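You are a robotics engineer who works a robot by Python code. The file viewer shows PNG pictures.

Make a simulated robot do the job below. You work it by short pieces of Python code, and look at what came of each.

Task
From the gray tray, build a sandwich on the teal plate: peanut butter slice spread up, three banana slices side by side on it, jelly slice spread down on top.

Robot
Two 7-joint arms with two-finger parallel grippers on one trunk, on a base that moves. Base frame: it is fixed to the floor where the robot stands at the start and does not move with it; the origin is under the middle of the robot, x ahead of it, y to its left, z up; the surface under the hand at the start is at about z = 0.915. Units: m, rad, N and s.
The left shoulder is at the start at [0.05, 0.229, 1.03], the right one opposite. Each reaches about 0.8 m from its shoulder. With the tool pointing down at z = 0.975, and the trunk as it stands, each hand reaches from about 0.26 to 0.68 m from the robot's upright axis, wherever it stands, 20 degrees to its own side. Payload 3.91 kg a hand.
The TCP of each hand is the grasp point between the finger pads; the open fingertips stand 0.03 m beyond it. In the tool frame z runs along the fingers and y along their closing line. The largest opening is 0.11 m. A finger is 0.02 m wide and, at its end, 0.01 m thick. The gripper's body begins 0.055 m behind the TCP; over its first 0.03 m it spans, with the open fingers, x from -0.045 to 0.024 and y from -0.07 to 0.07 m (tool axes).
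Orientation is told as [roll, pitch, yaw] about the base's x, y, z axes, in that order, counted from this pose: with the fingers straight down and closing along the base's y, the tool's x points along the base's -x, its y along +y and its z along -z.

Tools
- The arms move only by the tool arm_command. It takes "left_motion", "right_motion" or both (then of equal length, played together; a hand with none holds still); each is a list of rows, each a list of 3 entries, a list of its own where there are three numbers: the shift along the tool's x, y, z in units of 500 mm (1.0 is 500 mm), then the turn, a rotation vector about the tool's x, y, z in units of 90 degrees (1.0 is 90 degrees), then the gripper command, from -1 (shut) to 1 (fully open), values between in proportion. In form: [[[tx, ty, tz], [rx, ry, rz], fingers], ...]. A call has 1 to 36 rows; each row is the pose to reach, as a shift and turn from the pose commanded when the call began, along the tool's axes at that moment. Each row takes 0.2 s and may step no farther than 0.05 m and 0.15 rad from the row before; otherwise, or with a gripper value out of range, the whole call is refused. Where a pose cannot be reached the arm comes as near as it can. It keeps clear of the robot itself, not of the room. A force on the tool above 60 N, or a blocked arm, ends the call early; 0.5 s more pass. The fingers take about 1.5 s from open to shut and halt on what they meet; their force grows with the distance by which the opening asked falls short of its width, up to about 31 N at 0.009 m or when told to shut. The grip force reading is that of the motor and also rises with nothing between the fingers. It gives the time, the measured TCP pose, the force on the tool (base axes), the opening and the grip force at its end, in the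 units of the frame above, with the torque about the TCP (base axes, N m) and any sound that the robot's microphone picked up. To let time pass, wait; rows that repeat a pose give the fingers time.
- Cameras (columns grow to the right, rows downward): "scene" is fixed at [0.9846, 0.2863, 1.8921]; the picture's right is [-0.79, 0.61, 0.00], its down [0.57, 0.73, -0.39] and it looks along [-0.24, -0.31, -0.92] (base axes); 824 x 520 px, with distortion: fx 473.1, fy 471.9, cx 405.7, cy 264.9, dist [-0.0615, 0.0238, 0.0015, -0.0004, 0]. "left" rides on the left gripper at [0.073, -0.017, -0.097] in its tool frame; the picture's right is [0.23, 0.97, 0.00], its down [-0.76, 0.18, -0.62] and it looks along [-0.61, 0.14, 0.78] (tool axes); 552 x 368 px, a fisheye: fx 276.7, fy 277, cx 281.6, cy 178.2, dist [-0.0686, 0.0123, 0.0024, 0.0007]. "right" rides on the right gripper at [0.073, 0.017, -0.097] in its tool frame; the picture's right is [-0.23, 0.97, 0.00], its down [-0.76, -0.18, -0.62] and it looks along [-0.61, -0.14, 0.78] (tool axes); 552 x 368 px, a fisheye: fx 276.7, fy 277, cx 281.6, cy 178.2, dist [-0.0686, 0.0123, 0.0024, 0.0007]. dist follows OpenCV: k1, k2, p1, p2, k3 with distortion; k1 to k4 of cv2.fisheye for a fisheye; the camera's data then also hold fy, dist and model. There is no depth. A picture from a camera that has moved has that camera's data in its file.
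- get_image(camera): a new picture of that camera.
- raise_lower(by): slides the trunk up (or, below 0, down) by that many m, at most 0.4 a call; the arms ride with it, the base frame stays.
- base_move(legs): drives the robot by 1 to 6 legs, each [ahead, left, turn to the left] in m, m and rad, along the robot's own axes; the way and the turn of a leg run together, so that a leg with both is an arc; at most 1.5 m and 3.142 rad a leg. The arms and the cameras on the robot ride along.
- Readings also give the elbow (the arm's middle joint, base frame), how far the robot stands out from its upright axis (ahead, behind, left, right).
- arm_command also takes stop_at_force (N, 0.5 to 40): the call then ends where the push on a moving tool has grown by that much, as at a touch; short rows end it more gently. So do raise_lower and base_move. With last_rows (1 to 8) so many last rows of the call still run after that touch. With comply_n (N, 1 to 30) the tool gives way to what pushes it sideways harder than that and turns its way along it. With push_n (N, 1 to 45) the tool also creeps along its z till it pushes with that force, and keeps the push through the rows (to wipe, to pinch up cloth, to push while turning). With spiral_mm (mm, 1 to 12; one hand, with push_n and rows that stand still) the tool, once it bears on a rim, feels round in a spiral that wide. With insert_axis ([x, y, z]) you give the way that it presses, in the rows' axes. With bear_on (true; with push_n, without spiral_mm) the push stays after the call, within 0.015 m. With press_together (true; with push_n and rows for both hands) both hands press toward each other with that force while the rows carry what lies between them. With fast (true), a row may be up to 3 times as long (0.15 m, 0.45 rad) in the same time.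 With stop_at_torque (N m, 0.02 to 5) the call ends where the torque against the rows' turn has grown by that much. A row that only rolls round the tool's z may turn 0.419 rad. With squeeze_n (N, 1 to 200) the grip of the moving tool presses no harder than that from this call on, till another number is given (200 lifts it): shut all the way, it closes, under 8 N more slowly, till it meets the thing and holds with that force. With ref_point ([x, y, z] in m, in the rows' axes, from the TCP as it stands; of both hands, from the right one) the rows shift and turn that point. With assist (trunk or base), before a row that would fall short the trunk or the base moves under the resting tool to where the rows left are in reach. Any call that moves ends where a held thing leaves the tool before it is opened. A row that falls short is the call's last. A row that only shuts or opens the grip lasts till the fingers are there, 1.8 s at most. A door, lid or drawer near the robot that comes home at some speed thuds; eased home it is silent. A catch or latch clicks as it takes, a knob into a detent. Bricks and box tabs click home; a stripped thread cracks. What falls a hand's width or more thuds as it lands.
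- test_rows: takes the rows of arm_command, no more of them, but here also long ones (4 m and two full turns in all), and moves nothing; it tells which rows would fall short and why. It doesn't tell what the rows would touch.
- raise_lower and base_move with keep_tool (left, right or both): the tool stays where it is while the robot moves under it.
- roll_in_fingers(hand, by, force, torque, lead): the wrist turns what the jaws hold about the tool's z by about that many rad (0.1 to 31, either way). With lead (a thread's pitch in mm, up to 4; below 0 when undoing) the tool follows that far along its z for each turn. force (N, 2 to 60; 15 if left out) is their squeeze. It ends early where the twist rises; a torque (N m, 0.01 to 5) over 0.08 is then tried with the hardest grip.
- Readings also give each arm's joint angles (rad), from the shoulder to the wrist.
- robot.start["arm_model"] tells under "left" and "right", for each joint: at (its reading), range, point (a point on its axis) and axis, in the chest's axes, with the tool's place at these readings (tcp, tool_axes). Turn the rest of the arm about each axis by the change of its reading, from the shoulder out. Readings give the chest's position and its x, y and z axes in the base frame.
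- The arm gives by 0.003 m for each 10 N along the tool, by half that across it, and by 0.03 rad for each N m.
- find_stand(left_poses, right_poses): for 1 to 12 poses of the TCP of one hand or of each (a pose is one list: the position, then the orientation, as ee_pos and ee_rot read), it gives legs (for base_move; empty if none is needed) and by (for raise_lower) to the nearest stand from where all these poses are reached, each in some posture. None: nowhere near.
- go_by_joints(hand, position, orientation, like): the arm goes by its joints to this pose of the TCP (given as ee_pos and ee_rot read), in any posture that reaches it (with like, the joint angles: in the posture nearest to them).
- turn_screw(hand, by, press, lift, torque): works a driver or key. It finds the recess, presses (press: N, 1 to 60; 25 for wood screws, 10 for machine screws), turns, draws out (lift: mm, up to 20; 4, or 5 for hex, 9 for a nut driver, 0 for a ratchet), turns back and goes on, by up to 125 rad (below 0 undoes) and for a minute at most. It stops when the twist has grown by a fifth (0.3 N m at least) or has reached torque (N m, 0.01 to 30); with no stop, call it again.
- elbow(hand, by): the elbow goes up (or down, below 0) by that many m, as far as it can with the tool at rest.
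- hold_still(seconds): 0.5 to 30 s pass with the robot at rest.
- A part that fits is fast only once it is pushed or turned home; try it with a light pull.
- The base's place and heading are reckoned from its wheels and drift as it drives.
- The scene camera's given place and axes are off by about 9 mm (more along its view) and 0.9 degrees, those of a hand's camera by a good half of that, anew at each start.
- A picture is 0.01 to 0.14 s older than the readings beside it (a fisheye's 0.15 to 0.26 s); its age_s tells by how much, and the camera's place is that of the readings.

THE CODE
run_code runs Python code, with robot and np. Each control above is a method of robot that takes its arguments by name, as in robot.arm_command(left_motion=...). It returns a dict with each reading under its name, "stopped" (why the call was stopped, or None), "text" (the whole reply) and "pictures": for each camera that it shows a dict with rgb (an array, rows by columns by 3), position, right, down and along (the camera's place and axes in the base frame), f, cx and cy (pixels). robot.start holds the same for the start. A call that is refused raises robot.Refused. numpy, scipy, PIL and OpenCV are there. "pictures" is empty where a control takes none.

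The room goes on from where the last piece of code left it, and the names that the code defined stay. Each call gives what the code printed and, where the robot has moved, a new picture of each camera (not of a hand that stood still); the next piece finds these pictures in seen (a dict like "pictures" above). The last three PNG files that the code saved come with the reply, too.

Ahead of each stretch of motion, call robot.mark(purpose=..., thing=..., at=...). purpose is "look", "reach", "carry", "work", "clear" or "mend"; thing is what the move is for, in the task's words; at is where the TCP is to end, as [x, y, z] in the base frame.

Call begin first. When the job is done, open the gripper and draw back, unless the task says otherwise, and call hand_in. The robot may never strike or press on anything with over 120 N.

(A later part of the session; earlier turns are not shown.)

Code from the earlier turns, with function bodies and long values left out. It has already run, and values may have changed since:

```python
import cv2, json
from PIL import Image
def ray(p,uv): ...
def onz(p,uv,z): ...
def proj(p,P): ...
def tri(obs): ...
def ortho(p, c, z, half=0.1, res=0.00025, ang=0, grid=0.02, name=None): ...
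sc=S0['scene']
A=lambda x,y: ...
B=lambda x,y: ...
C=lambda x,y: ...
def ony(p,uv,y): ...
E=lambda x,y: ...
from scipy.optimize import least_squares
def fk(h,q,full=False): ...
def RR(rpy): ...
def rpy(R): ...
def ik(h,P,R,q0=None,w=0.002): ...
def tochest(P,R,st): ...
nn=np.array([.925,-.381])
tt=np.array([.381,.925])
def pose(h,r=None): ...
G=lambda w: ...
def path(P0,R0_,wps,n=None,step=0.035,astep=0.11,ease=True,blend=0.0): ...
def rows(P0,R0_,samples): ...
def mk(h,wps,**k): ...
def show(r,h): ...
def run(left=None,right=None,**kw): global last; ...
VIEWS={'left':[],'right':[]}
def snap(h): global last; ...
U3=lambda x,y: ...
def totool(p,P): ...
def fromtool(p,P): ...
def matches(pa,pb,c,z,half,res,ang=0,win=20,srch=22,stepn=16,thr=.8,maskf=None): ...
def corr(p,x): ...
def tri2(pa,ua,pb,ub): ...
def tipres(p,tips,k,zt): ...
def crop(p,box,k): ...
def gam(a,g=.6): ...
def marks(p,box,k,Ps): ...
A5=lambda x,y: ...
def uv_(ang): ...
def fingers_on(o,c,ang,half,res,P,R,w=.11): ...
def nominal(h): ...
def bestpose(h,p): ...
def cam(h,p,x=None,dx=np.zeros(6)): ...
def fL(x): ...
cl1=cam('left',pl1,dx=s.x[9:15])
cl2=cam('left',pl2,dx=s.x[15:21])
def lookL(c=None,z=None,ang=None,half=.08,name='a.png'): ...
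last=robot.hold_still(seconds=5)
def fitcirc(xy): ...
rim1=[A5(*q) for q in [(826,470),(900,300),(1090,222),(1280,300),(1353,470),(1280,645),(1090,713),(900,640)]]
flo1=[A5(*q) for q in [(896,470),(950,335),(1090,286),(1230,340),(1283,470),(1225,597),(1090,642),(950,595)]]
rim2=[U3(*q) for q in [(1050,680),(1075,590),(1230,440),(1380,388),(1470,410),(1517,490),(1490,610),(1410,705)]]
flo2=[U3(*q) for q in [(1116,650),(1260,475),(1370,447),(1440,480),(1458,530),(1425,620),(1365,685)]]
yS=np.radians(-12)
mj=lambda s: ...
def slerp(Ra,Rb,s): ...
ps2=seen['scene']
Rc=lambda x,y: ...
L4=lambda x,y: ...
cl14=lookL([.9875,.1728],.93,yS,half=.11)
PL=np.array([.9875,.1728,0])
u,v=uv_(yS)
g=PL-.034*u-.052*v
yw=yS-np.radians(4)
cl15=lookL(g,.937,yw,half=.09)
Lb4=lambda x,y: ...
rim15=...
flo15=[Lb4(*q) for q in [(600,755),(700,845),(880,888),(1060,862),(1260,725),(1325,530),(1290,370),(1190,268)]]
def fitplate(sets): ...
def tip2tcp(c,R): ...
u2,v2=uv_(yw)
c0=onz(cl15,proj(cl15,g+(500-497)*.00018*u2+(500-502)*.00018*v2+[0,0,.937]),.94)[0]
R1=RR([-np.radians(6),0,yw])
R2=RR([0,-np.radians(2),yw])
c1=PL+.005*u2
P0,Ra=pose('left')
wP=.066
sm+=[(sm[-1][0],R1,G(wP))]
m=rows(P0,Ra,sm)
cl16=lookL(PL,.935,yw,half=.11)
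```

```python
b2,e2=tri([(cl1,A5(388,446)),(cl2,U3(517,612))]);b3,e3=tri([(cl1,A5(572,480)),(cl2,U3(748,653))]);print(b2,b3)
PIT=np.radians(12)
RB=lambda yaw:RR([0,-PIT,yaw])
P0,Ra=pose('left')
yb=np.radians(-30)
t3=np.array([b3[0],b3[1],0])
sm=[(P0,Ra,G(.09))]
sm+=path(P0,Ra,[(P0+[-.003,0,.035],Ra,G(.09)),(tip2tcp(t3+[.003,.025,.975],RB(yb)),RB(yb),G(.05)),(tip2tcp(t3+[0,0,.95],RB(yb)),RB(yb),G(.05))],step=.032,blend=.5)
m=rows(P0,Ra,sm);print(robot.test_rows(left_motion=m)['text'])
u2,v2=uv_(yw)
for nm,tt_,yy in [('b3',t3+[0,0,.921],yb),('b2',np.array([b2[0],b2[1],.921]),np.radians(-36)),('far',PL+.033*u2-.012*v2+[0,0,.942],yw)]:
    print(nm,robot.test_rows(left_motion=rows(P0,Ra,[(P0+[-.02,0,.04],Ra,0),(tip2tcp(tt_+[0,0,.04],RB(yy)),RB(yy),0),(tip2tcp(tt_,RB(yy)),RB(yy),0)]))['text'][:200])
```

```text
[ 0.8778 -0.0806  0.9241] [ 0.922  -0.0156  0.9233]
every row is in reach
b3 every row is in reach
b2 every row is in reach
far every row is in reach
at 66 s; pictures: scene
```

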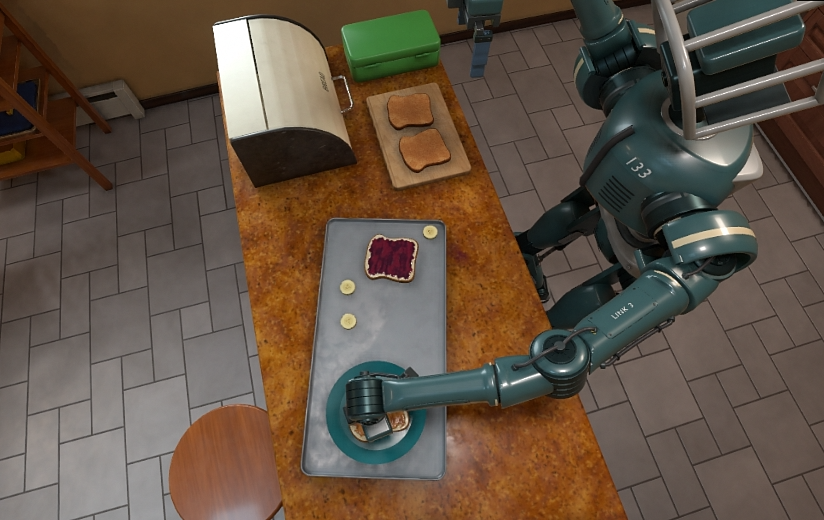

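```python
robot.mark(purpose='reach',thing='banana slice',at=[float(x) for x in tip2tcp(t3+[0,0,.921],RB(yb))])
run(left=m)
def lookB(h,c,z,ang,half=.05,name='a.png'):
    p=snap(h);q=cam(h,p)
    o=ortho(q,c,z,half=half,res=half/400,ang=ang,grid=.01)
    Image.fromarray(fingers_on(o,c,ang,half,half/400,q['tcp'],q['Rt'],last[h+'_width'])).save(name);return q
def disc(q,c,z,half=.03):
    res=.0002;o=ortho(q,c,z,half=half,res=res,ang=0,grid=0).astype(int)
    msk=((o[...,0]>150)&(o[...,1]>135)&(o[...,0]-o[...,2]>30)&(o[...,0]-o[...,1]<35)).astype(np.uint8)
    msk=cv2.morphologyEx(msk,cv2.MORPH_CLOSE,np.ones((9,9),np.uint8))
    cs,_=cv2.findContours(msk,cv2.RETR_EXTERNAL,cv2.CHAIN_APPROX_NONE)
    cc=max(cs,key=cv2.contourArea);(x,y),(a,b),_=cv2.fitEllipse(cc)
    return np.array([c[0]+half-y*res,c[1]+half-x*res,0]),round(a*res,4),round(b*res,4)
q=lookB('left',t3,.924,yb);print(disc(q,t3,.924),q['tcp']+.03*q['Rt'][:,2])
```

```text
t 69.6 left pos [0.9174, -0.0134, 0.9771] rot [0.006, -0.212, -0.52] F [-0.5, -0.3, -0.2] w 0.0622 grip 0.1 elbow [0.7113, 0.2503, 1.2111] q [1.7, 0.283, -1.991, 0.82, -1.326, 1.201, -2.611] chest [0.256, 0.1754, 1.1827] stopped None
["left joints allow a turn about the tool's z of: [0.349, -5.76]", 'stops so far: 1']
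(array([ 0.9437, -0.0018,  0.    ]), 0.0204, 0.0347) [ 0.9223 -0.0166  0.9485]
at 70 s; pictures: scene, left, a.png
```

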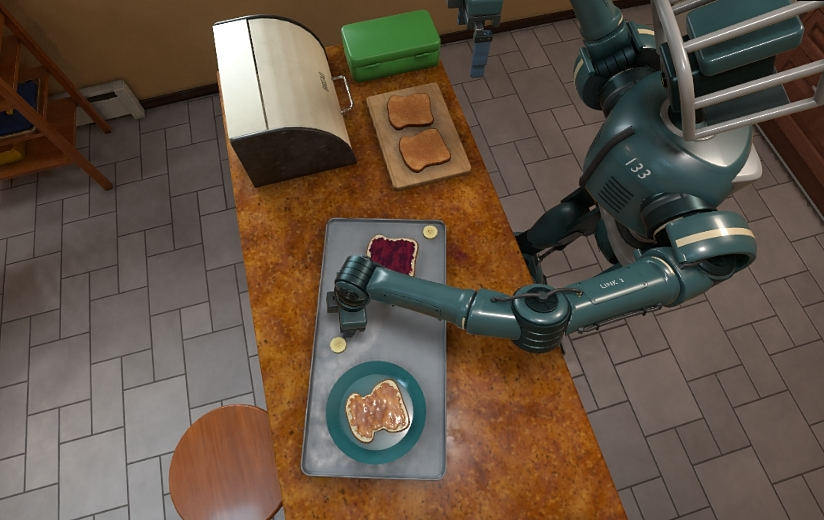

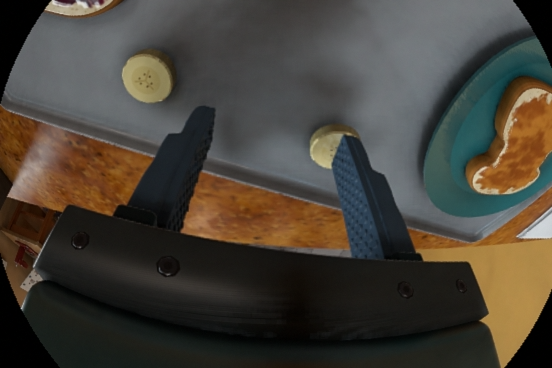

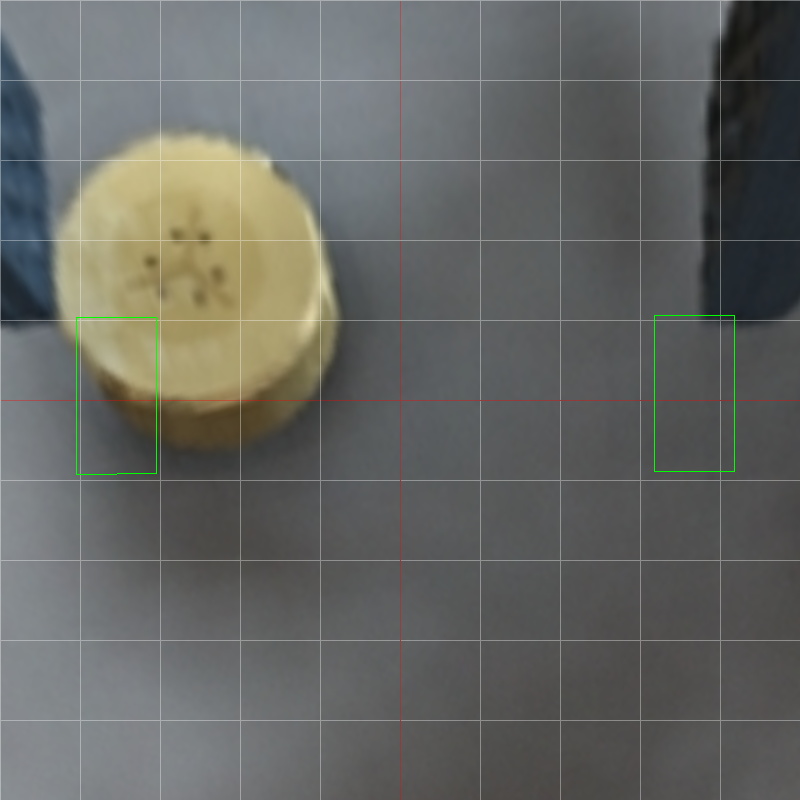

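```python
print(last['text'])
q0=cam('left',dict(seen['left'],tcp=pose('left')[0],Rt=pose('left')[1]))
q2=cam('left',snap('left'));ps3=robot.get_image(camera='scene')['pictures']['scene']
Image.fromarray(np.hstack([gam(crop(x,(280,90,400,210),5),.7) for x in (q,q0,q2)])).save('a.png')
Image.fromarray(np.hstack([gam(crop(x,(300,260,400,380),7),.8) for x in (ps2,seen['scene'],ps3)])).save('b.png')
for x in (q,q0,q2): print(x['age_s'],disc(x,t3+[.03,.02,0],.924,half=.05))
```

```text
clock: 69.6
left_ee_pos: [0.9174, -0.0134, 0.9771]
left_ee_rot: [0.006, -0.212, -0.52]
left_contact_force: [-0.5, -0.3, -0.2]
left_ft_torque: [0.02, -0.03, 0.02]
left_width: 0.0622
left_finger_force: 0.1
left_joint angles: [1.7, 0.283, -1.991, 0.82, -1.326, 1.201, -2.611]
left_elbow: [0.7113, 0.2503, 1.2111]
right_ee_pos: [0.5293, -0.1388, 1.3757]
right_ee_rot: [0.001, 0.0, -0.547]
right_contact_force: [0.4, 0.1, 0.2]
right_ft_torque: [-0.06, -0.02, -0.04]
right_width: 0.1101
right_finger_force: 0.0
right_joint angles: [2.524, 0.38, -1.778, 1.192, -0.778, 2.028, -2.229]
right_elbow: [0.2778, -0.2189, 1.4226]
left joints allow a turn about the tool's z of: [0.349, -5.76]
trunk travel left (down, up): [-0.402, 0.101]
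robot x, y, heading: [0.2541, 0.1755, -0.548]
stands out: [0.695, 0.295, 0.369, 0.395]
chest position: [0.256, 0.1754, 1.1827]
chest axes: [[0.8558, -0.5174, 0.0], [0.5174, 0.8558, 0.0], [0.0, -0.0001, 1.0]]
stops so far: 1
0.167 (array([ 0.9492, -0.0013,  0.    ]), 0.0322, 0.0336)
0.17 (array([ 0.9656, -0.0005,  0.    ]), 0.0139, 0.0258)
0.169 (array([0.9705, 0.0274, 0.    ]), 0.0061, 0.025)
at 70 s; pictures: a.png
```

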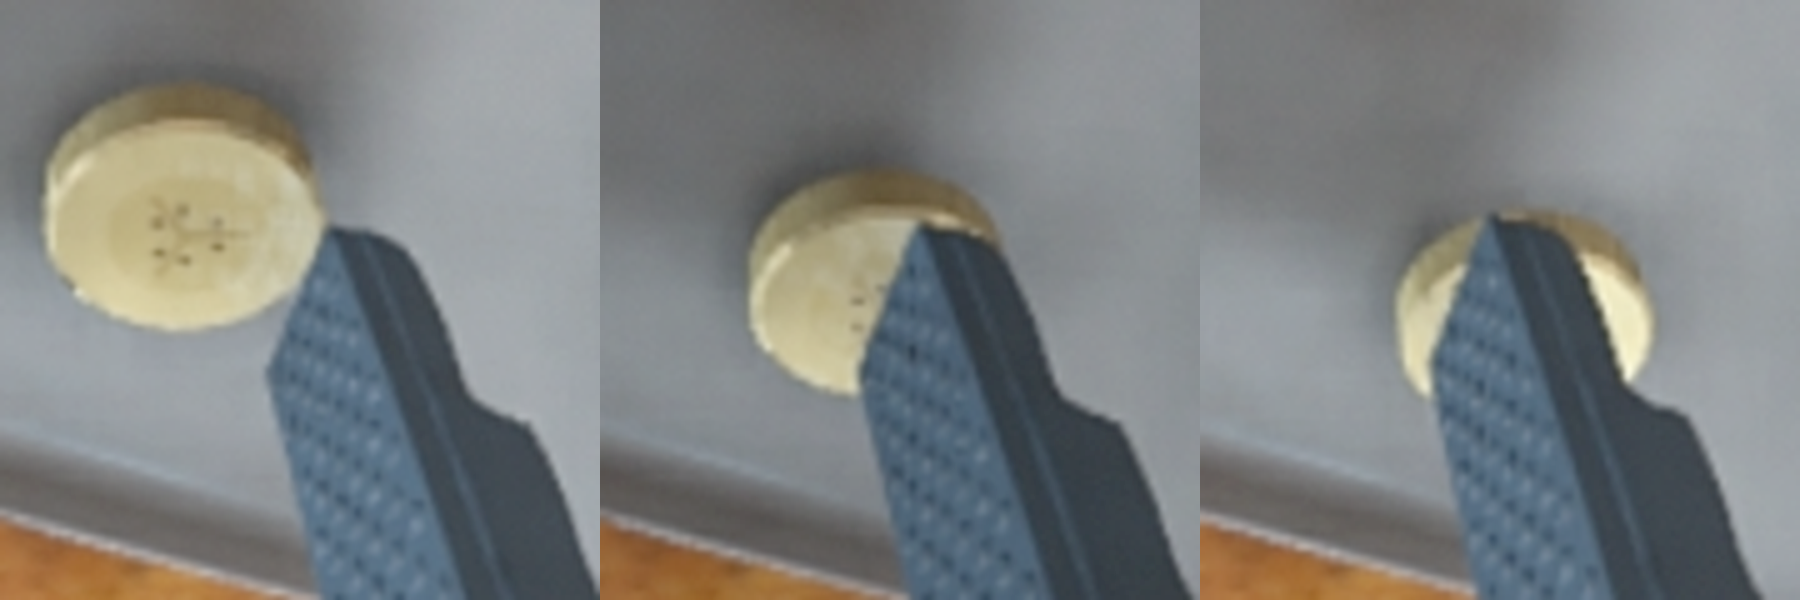

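```python
import time
def scn(): return robot.get_image(camera='scene')['pictures']['scene']
old=disc(ps2,onz(ps2,[(348,321)],.928)[0],.928)[0]
for i in range(3):
    p=scn();d=disc(p,onz(p,[(338,346)],.928)[0],.928,half=.04);print(d,d[0]-old);time.sleep(.5)
t3n=t3+d[0]-old;print(t3n)
Image.fromarray(np.hstack([gam(crop(x,(300,200,460,400),4),.8) for x in (sc,p)])).save('c.png')
```

```text
(array([0.9596, 0.0222, 0.    ]), 0.0322, 0.0325) [0.0494 0.0305 0.    ]
(array([0.9596, 0.0221, 0.    ]), 0.0321, 0.0325) [0.0494 0.0305 0.    ]
(array([0.9596, 0.0221, 0.    ]), 0.0322, 0.0326) [0.0494 0.0305 0.    ]
[0.9714 0.0148 0.    ]
at 70 s; pictures: c.png
```

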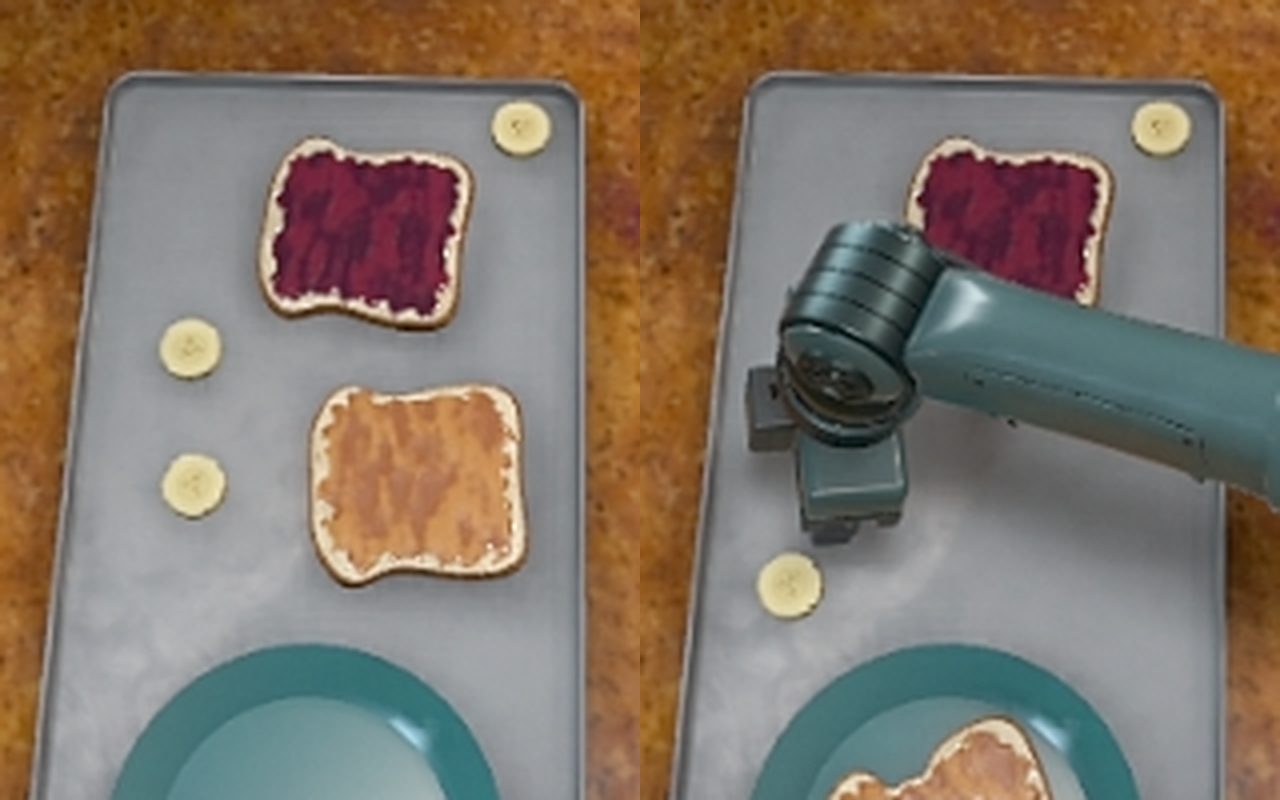

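```python
PIT=np.radians(15);yb=np.radians(-26);t3=t3n.copy()
P0,Ra=pose('left')
print(robot.test_rows(left_motion=rows(P0,Ra,[(tip2tcp(t3+[0,0,z],RB(yb)),RB(yb),0) for z in(.945,.921)]))['text'][:200])
robot.mark(purpose='reach',thing='banana slice',at=[float(x) for x in tip2tcp(t3+[0,0,.922],RB(yb))])
run(left=mk('left',[(tip2tcp(t3+[0,0,.942],RB(yb)),RB(yb),G(.05))],step=.025))
q=lookB('left',t3,.924,yb);print(disc(q,t3,.924),q['tcp']+.03*q['Rt'][:,2])
```

```text
every row is in reach
t 71.6 left pos [0.9637, 0.0163, 0.972] rot [0.002, -0.264, -0.46] F [-0.7, -0.1, -0.7] w 0.0501 grip 0.0 elbow [0.7166, 0.2587, 1.2008] q [1.655, 0.307, -1.979, 0.684, -1.337, 1.157, -2.695] chest [0.256, 0.1754, 1.1827] stopped None
["left joints allow a turn about the tool's z of: [0.175, -5.76]", 'stops so far: 1']
(array([0.9745, 0.0142, 0.    ]), 0.0316, 0.0336) [0.9706 0.0141 0.9424]
at 72 s; pictures: scene, left, a.png
```

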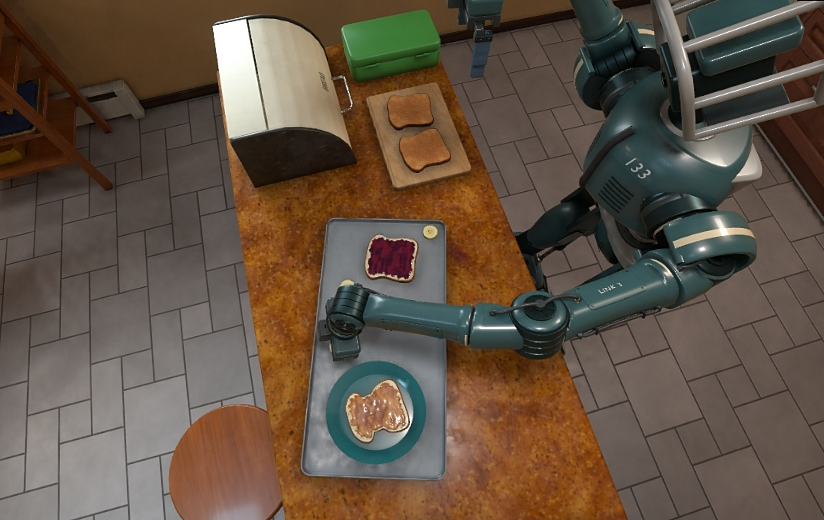

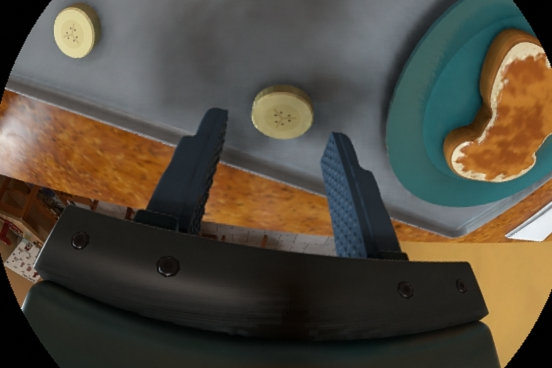

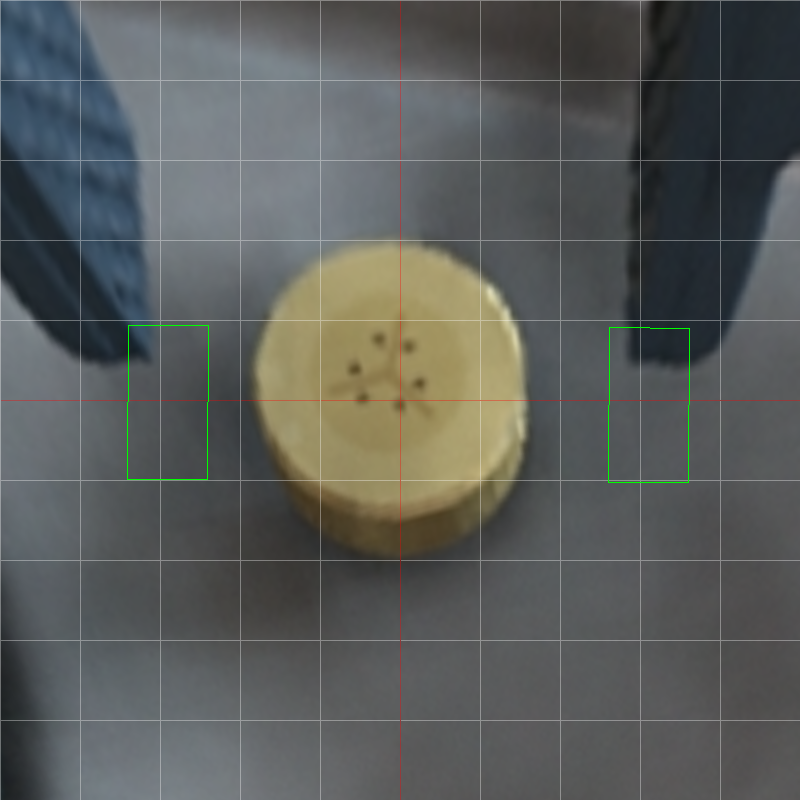

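```python
c=disc(q,t3,.924)[0];ub,vb=uv_(yb)
P0,Ra=pose('left');R=RB(yb)
tg=tip2tcp(c+.002*ub+[0,0,.9228],R)
sm=path(P0,Ra,[(tg,R,G(.05))],n=4)
sm=[(a,b,G(.05)) for a,b,_ in sm]+[(tg,R,G(.030))]
run(left=rows(P0,Ra,sm),squeeze_n=3)
q=lookB('left',c,.924,yb);print(disc(q,c,.924),q['tcp']+.03*q['Rt'][:,2])
```

```text
t 74.3 left pos [0.9696, 0.0189, 0.9509] rot [-0.005, -0.262, -0.448] F [0.3, 0.3, 0.4] w 0.032 grip 2.2 elbow [0.7114, 0.2453, 1.1846] q [1.606, 0.283, -1.969, 0.609, -1.33, 1.134, -2.73] chest [0.256, 0.1755, 1.1827] stopped None
["left joints allow a turn about the tool's z of: [0.175, -5.76]", 'stops so far: 1']
(array([0.9874, 0.0099, 0.    ]), 0.0029, 0.0046) [0.9764 0.0156 0.9224]
at 74 s; pictures: scene, left, a.png
```

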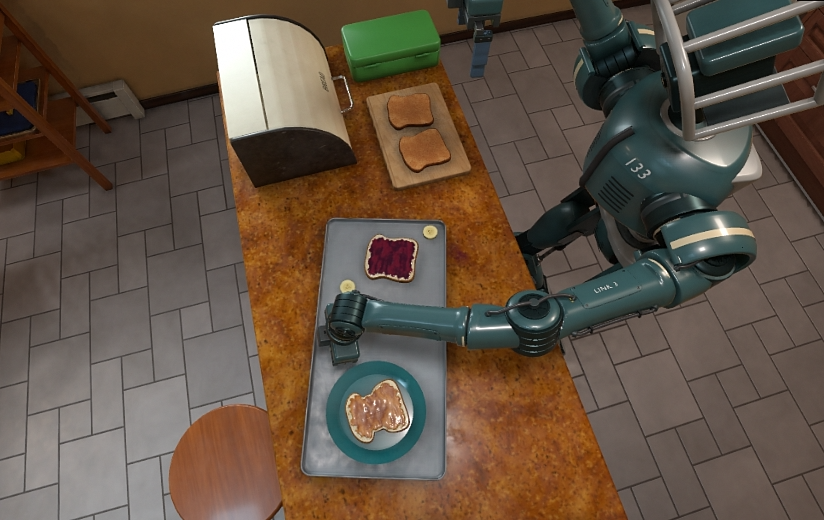

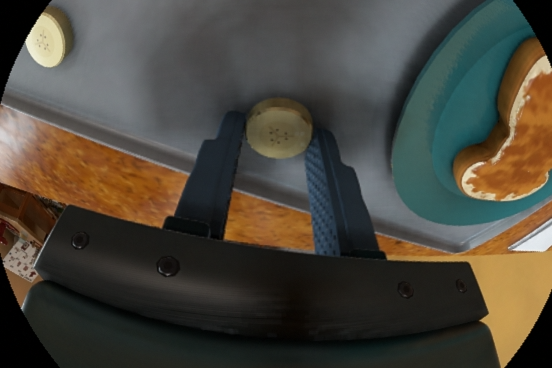

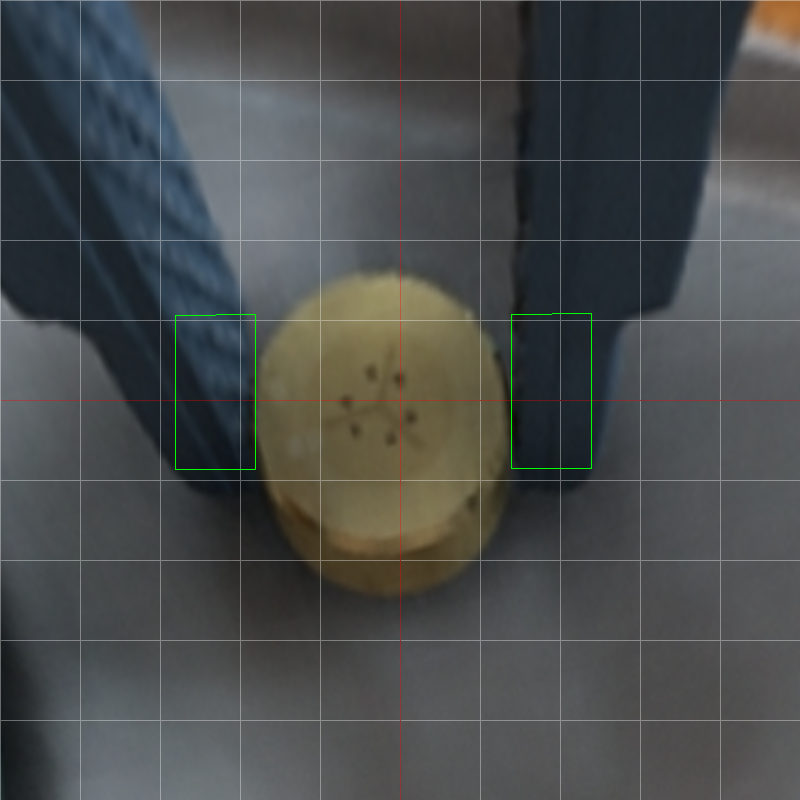

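```python
p=scn()
rimS=[B(*q_) for q_ in [(216,430),(300,218),(520,125),(735,215),(817,430),(730,655),(510,745),(300,655)]]
cs,rs=fitcirc(onz(sc,rimS,.9325)[:,:2]);offS=np.r_[np.array([.9877,.1724])-cs,0];print(cs,rs,offS)
ortho(p,PL-offS,.939,half=.11,res=.00022,ang=yw,grid=.01,name='b.png')
u2,v2=uv_(yw)
```

```text
[0.9726 0.1751] 0.09853248054163638 [ 0.0151 -0.0027  0.    ]
at 74 s; pictures: b.png
```

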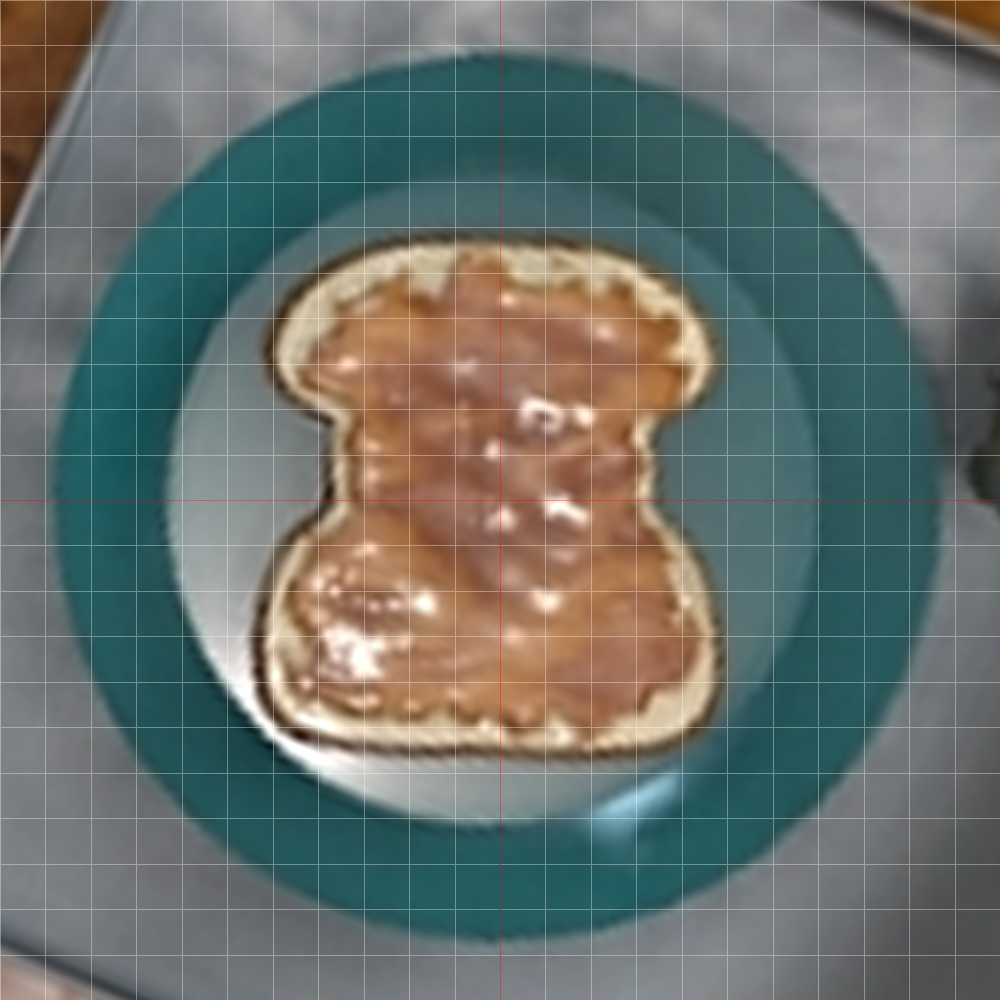

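```python
SP=[PL+.032*u2-.011*v2,PL+.000*u2+.015*v2,PL-.033*u2-.011*v2]
def carry_banana(sp,yaw,zt=.9438,w=.030,up=.972):
    P0,Ra=pose('left');R=RB(yaw);ub,_=uv_(yaw)
    tg=tip2tcp(sp+.0015*ub+[0,0,zt],R);c0=P0+.03*Ra[:,2]
    robot.mark(purpose='carry',thing='banana slice',at=[float(x) for x in tg])
    d=(tg-P0);d[2]=0;d/=np.linalg.norm(d)
    wps=[(P0+[0,0,.025],Ra,G(w)),(P0+.02*d+[0,0,up-c0[2]],Ra,G(w)),(tg-.012*d+[0,0,up-zt],R,G(w)),(tg+[0,0,.014],R,G(w))]
    sm=path(P0,Ra,wps,step=.032,blend=.5)+[(tg+[0,0,.005],R,G(w)),(tg,R,G(w))]
    m=rows(P0,Ra,sm);t=robot.test_rows(left_motion=m)['text']
    if 'every row' not in t: print(t);return
    return run(left=m)
carry_banana(SP[0],yw)
q=lookB('left',PL+.01*u2,.94,yw,half=.07);print(q['tcp']+.03*q['Rt'][:,2],SP[0])
```

```text
t 75.3 left pos [0.9713, 0.0239, 0.9755] rot [-0.003, -0.262, -0.45] F [-0.1, -0.8, -0.1] w 0.0299 grip 0.1 elbow [0.714, 0.2528, 1.199] q [1.649, 0.307, -1.957, 0.641, -1.335, 1.175, -2.726] chest [0.2563, 0.1725, 1.1825] stopped stopped in row 3 (left hand): the held thing left the tool; the commanded pose is now the measured one
["left joints allow a turn about the tool's z of: [0.175, -5.76]", 'stops so far: 1', 'stopped in row 3 (left hand): the held thing left the tool; the commanded pose is now the measured one']
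[0.9783 0.0198 0.9467] [1.0152 0.1534 0.    ]
at 75 s; pictures: scene, left, a.png
```

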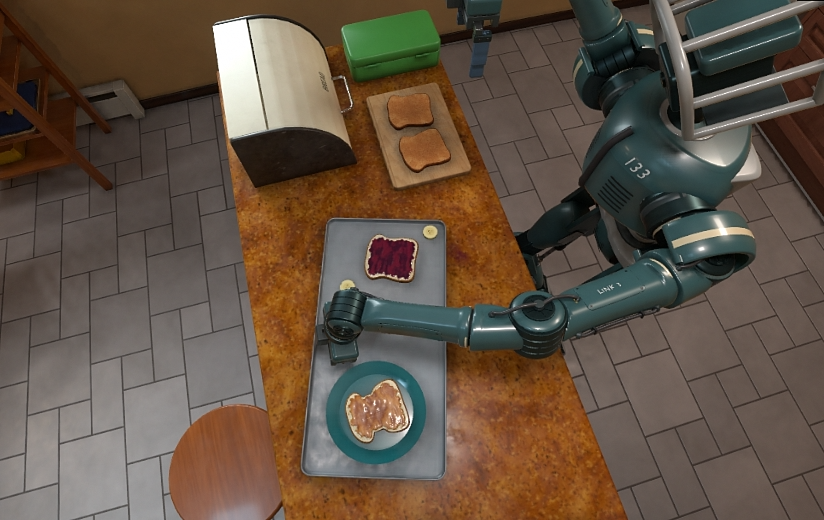

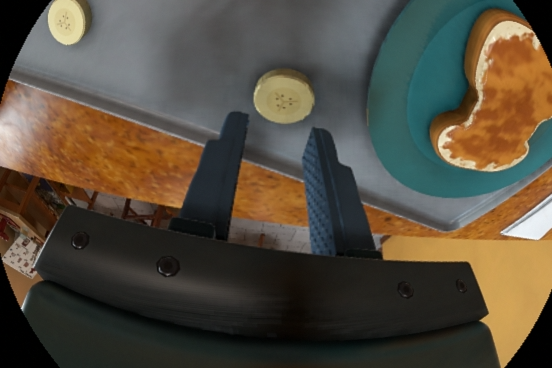

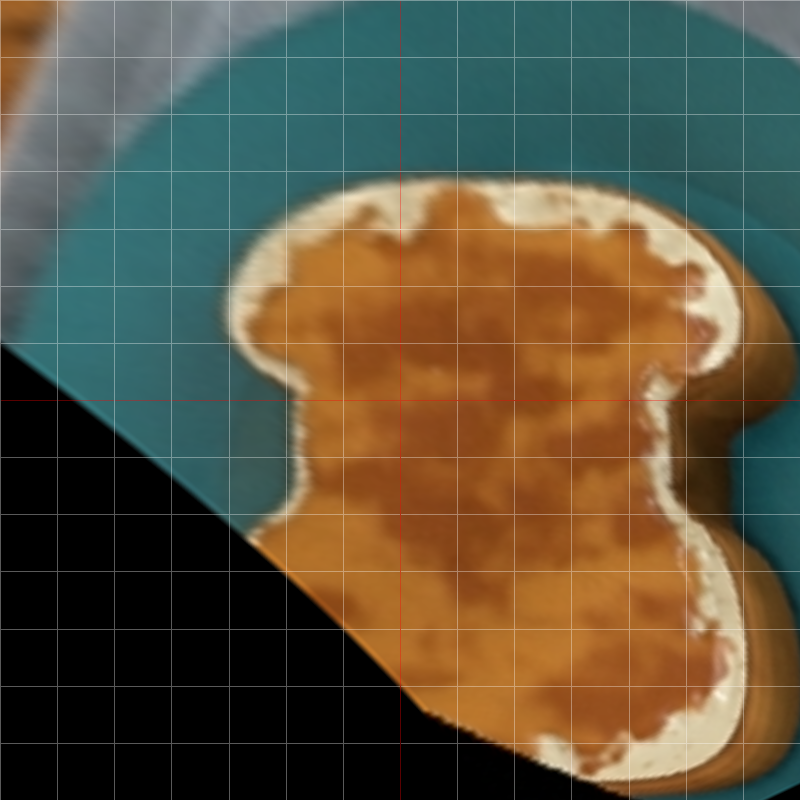

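```python
qb=q;qg=cam('left',VIEWS['left'][-2]);qa=cam('left',VIEWS['left'][-3])
def disc2(q,c,z,half=.03):
    res=.0002;o=ortho(q,c,z,half=half,res=res,ang=0,grid=0).astype(int)
    yl=(o[...,0]+o[...,1])/2-o[...,2];g_=o[...,1]
    m0=(yl>25)&(o[...,0]-o[...,1]<.2*o[...,0]);thr=.8*np.percentile(g_[m0],60)
    msk=(m0&(g_>thr)).astype(np.uint8)
    msk=cv2.morphologyEx(msk,cv2.MORPH_CLOSE,np.ones((11,11),np.uint8));msk=cv2.morphologyEx(msk,cv2.MORPH_OPEN,np.ones((15,15),np.uint8))
    cs,_=cv2.findContours(msk,cv2.RETR_EXTERNAL,cv2.CHAIN_APPROX_NONE)
    cc=max(cs,key=cv2.contourArea);(x,y),(a,b),_=cv2.fitEllipse(cc)
    return np.array([c[0]+half-y*res,c[1]+half-x*res,0]),round(a*res,4),round(b*res,4)
for z in (.920,.922,.924,.926): print(z,[disc2(x,c,z) for x in (qa,qg,qb)])
Image.fromarray(np.hstack([gam(crop(qg,(215,75,345,185),7),.6),gam(crop(qb,(215,45,345,155),7),.6)])).save('a.png')
mm2,oa,ob=matches(cl16,qb,PL,.935,.08,.0003,ang=yw,thr=.85,srch=45)
for ua,ub_,s_ in mm2[:12]: print(tri([(cl16,ua),(qb,ub_)]))
```

```text
0.92 [(array([0.9776, 0.0132, 0.    ]), 0.0334, 0.036), (array([0.9777, 0.0159, 0.    ]), 0.0311, 0.0359), (array([0.9769, 0.0216, 0.    ]), 0.0327, 0.0344)]
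0.922 [(array([0.9759, 0.0137, 0.    ]), 0.0329, 0.0354), (array([0.9758, 0.0164, 0.    ]), 0.0305, 0.0352), (array([0.9754, 0.022 , 0.    ]), 0.0321, 0.0338)]
0.924 [(array([0.9742, 0.0143, 0.    ]), 0.0323, 0.0348), (array([0.9739, 0.017 , 0.    ]), 0.0298, 0.0344), (array([0.974 , 0.0225, 0.    ]), 0.0316, 0.0332)]
0.926 [(array([0.9726, 0.0148, 0.    ]), 0.0317, 0.0342), (array([0.972 , 0.0177, 0.    ]), 0.0291, 0.0337), (array([0.9725, 0.0229, 0.    ]), 0.0311, 0.0327)]
(array([0.9518, 0.1405, 0.9279]), [array([ 0.1, -0.4]), array([-0.1,  0.3])])
(array([0.9324, 0.1591, 0.9285]), [array([-0.3,  1.5]), array([ 0.3, -1. ])])
(array([0.935 , 0.1498, 0.9289]), [array([-0.2,  1. ]), array([ 0.2, -0.8])])
(array([0.9359, 0.1444, 0.928 ]), [array([-0.1,  0.7]), array([ 0.1, -0.6])])
(array([1.0393, 0.1734, 0.9295]), [array([ 0.2, -1.5]), array([-0.1,  1.1])])
(array([1.0305, 0.1327, 0.929 ]), [array([ 0.1, -0.3]), array([-0. ,  0.3])])
(array([1.0456, 0.1782, 0.9302]), [array([ 0.2, -1.2]), array([-0.1,  1. ])])
(array([1.0434, 0.1954, 0.929 ]), [array([ 0.1, -0.8]), array([-0.1,  0.6])])
(array([1.0469, 0.1618, 0.9292]), [array([ 0.1, -1. ]), array([-0.1,  0.8])])
(array([1.0437, 0.1558, 0.9299]), [array([ 0.1, -0.9]), array([-0.1,  0.7])])
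(array([1.0324, 0.1388, 0.9292]), [array([ 0.1, -0.7]), array([-0. ,  0.6])])
(array([1.0391, 0.1434, 0.929 ]), [array([ 0.1, -0.8]), array([-0.1,  0.6])])
at 75 s; pictures: a.png
```

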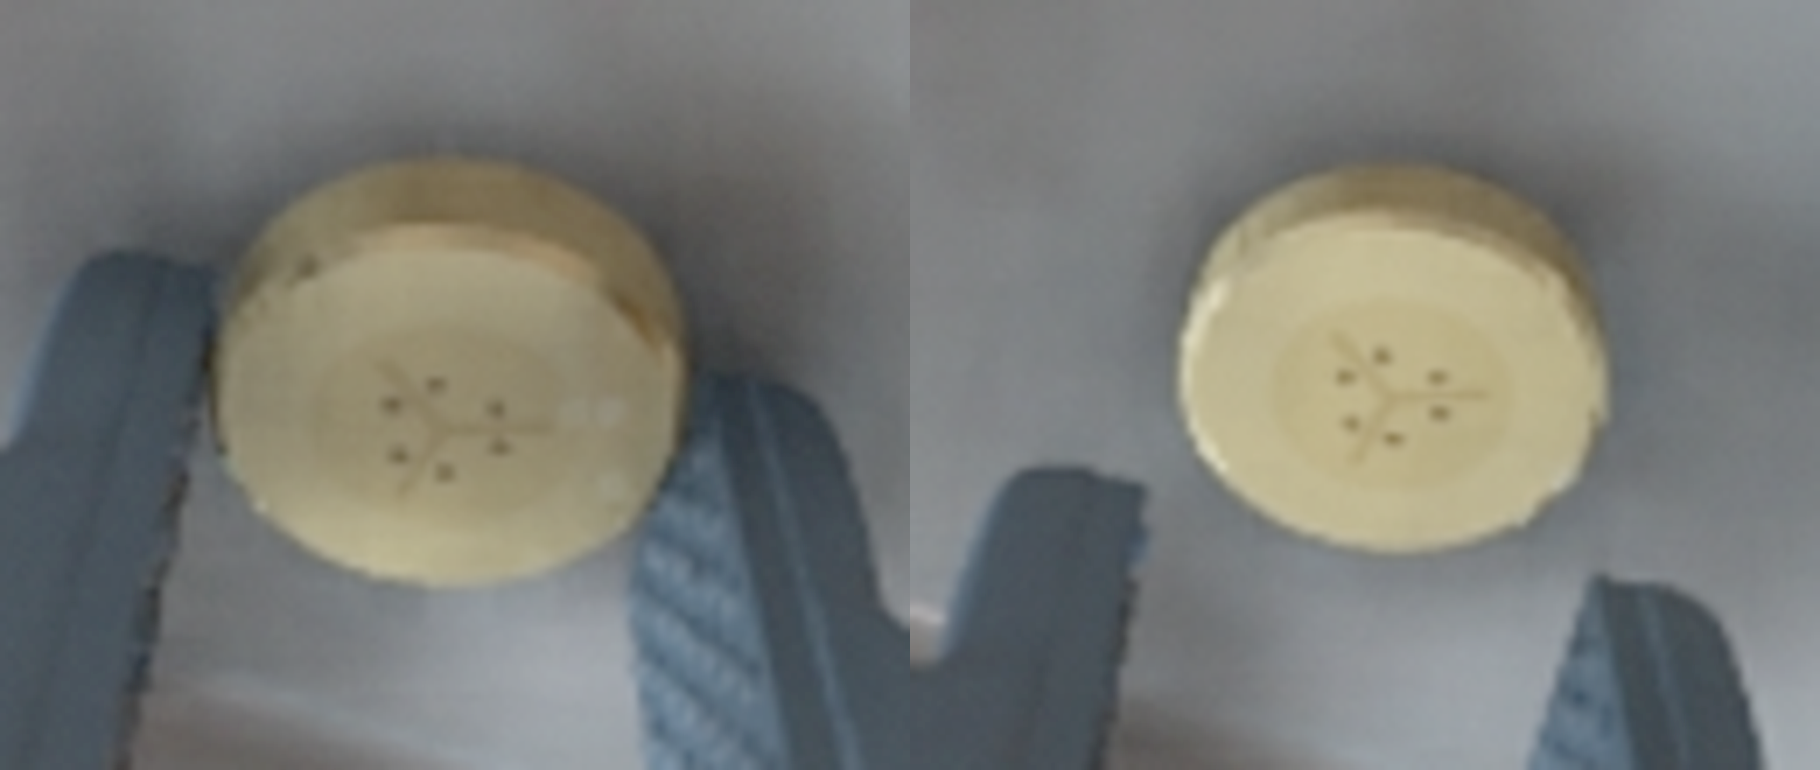

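```python
bx,by_,bh=last['robot x, y, heading']
def standof(r):
    if r['legs'] is None: return None
    x,y,h=bx,by_,bh
    for a,l,t in r['legs']:
        x+=a*np.cos(h)-l*np.sin(h);y+=a*np.sin(h)+l*np.cos(h);h+=t
    return dict(legs=r['legs'],by=r['by'],n=round(float(nn@[x,y]),3),t=round(float(tt@[x,y]),3),off=round(np.degrees(h)+22.4,1))
for n_ in (.87,.89,.91,.93,.96,1.0,1.1):
    xy=n_*nn+.39*tt
    print(n_,standof(robot.find_stand(left_poses=[[float(xy[0]),float(xy[1]),.949,0,0,-.3]])))
for n_ in (.83,.87,.91):
    xy=n_*nn+.2*tt
    print('R',n_,standof(robot.find_stand(right_poses=[[float(xy[0]),float(xy[1]),.949,0,0,-.3]])))
```

```text
0.87 {'legs': [[0.0, -0.075, 0.0], [0.0, 0.0, -1.047]], 'by': 0.0, 'n': 0.156, 't': 0.185, 'off': np.float64(-69.0)}
0.89 {'legs': [[0.0, -0.075, 0.0], [0.0, 0.0, -1.047]], 'by': 0.0, 'n': 0.156, 't': 0.185, 'off': np.float64(-69.0)}
0.91 {'legs': [[0.0, -0.075, 0.0], [0.0, 0.0, -1.047]], 'by': 0.0, 'n': 0.156, 't': 0.185, 'off': np.float64(-69.0)}
0.93 {'legs': [[1.125, 0.0, 0.0]], 'by': 0.0, 'n': 1.28, 't': 0.083, 'off': np.float64(-9.0)}
0.96 {'legs': [[1.125, 0.0, 0.0]], 'by': 0.0, 'n': 1.28, 't': 0.083, 'off': np.float64(-9.0)}
1.0 {'legs': [[1.125, 0.0, 0.0]], 'by': 0.0, 'n': 1.28, 't': 0.083, 'off': np.float64(-9.0)}
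1.1 {'legs': [[1.125, 0.0, 0.0]], 'by': 0.0, 'n': 1.28, 't': 0.083, 'off': np.float64(-9.0)}
R 0.83 {'legs': [[0.0, -0.075, 0.0], [0.0, 0.0, 1.047]], 'by': 0.0, 'n': 0.156, 't': 0.185, 'off': np.float64(51.0)}
R 0.87 {'legs': [[0.0, -0.075, 0.0], [0.0, 0.0, 1.571]], 'by': 0.0, 'n': 0.156, 't': 0.185, 'off': np.float64(81.0)}
R 0.91 {'legs': [[0.0, -0.075, 0.0], [0.0, 0.0, 1.571]], 'by': 0.0, 'n': 0.156, 't': 0.185, 'off': np.float64(81.0)}
at 75 s; pictures: scene
```

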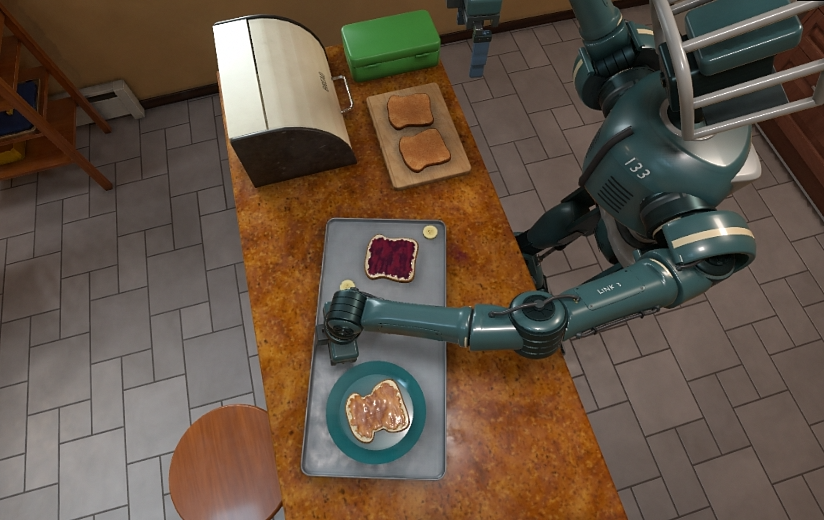

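```python
robot.mark(purpose='mend',thing='banana slice',at=[.974,.0225,.95])
last=robot.base_move(legs=[[-.005,0,-.35]],keep_tool='left');print(last['text'])
q=lookB('left',c,.924,yb);print(disc2(q,c,.924),q['tcp']+.03*q['Rt'][:,2])
```

```text
clock: 78.6
left_ee_pos: [0.972, 0.0242, 0.9763]
left_ee_rot: [-0.009, -0.264, -0.449]
left_contact_force: [-0.5, 0.3, -0.5]
left_ft_torque: [0.02, 0.0, 0.04]
left_width: 0.0299
left_finger_force: 0.0
left_joint angles: [1.845, 0.979, -2.098, 1.227, -1.485, 1.131, -2.464]
left_elbow: [0.7693, 0.2957, 1.2219]
right_ee_pos: [0.4015, -0.2113, 1.3752]
right_ee_rot: [0.001, 0.0, -0.894]
right_contact_force: [-0.4, -0.3, 0.5]
right_ft_torque: [0.0, 0.02, -0.04]
right_width: 0.1101
right_finger_force: 0.0
right_joint angles: [2.531, 0.375, -1.789, 1.183, -0.771, 2.03, -2.238]
right_elbow: [0.1362, -0.2017, 1.4197]
trunk travel left (down, up): [-0.401, 0.102]
robot x, y, heading: [0.2542, 0.1812, -0.895]
stands out: [0.603, 0.295, 0.544, 0.394]
chest position: [0.2523, 0.1778, 1.181]
chest axes: [[0.6274, -0.7787, 0.0001], [0.7787, 0.6274, 0.0001], [-0.0001, 0.0, 1.0]]
stops so far: 1
(array([0.977 , 0.0267, 0.    ]), 0.0328, 0.0349) [0.9785 0.0213 0.9473]
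at 79 s; pictures: scene, right, a.png
```

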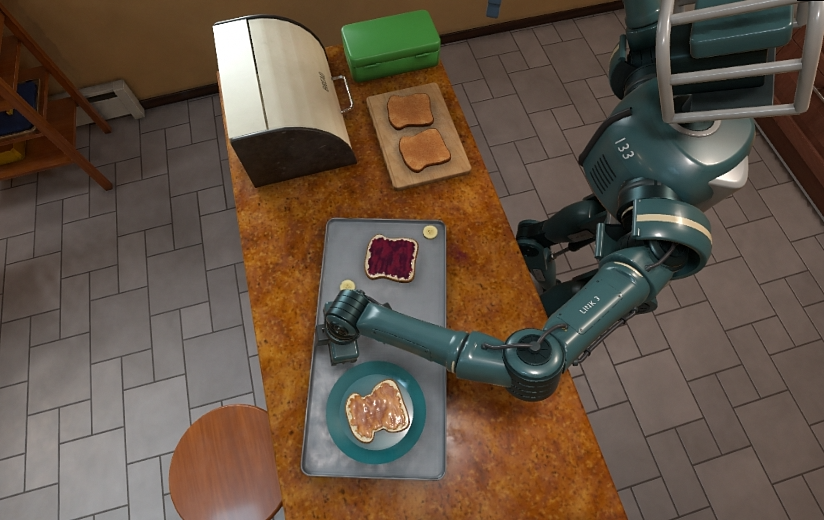

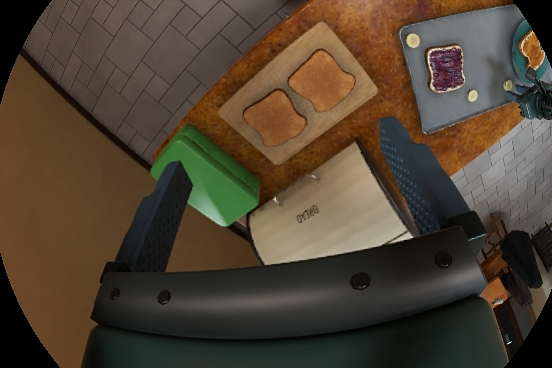

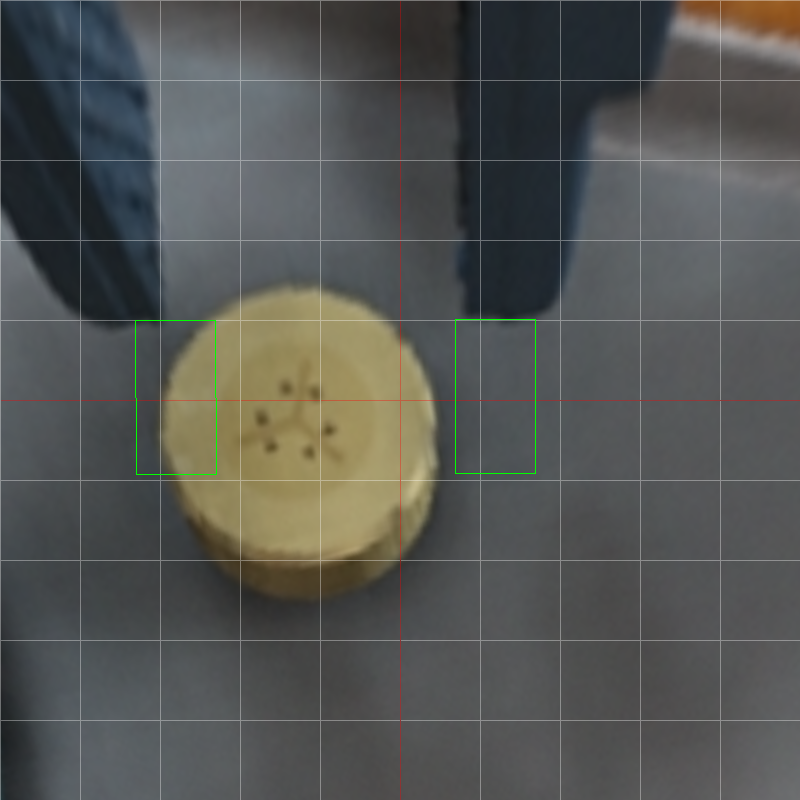

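```python
c=disc2(q,c,.924)[0];shift=c-np.array([.974,.0225,0]);print(shift)
yb=np.radians(-22);PIT=0.;R=RB(yb)
robot.mark(purpose='reach',thing='banana slice',at=[c[0],c[1],.949])
run(left=mk('left',[(c+[0,0,.966],R,G(.046))],n=4))
q=lookB('left',c,.924,yb);print(disc2(q,c,.924),q['tcp']+.03*q['Rt'][:,2])
```

```text
[0.003  0.0042 0.    ]
t 79.8 left pos [0.9767, 0.0267, 0.9658] rot [0.004, 0.0, -0.387] F [0.7, 0.0, 0.1] w 0.0458 grip 0.1 elbow [0.7706, 0.2397, 1.2055] q [1.721, 0.803, -2.04, 0.822, -1.246, 1.384, -2.672] chest [0.2525, 0.1776, 1.181] stopped None
["left joints allow a turn about the tool's z of: [0.349, -5.76]", 'stops so far: 1']
(array([0.9744, 0.0261, 0.    ]), 0.0311, 0.0334) [0.977  0.0269 0.9357]
at 80 s; pictures: scene, left, a.png
```

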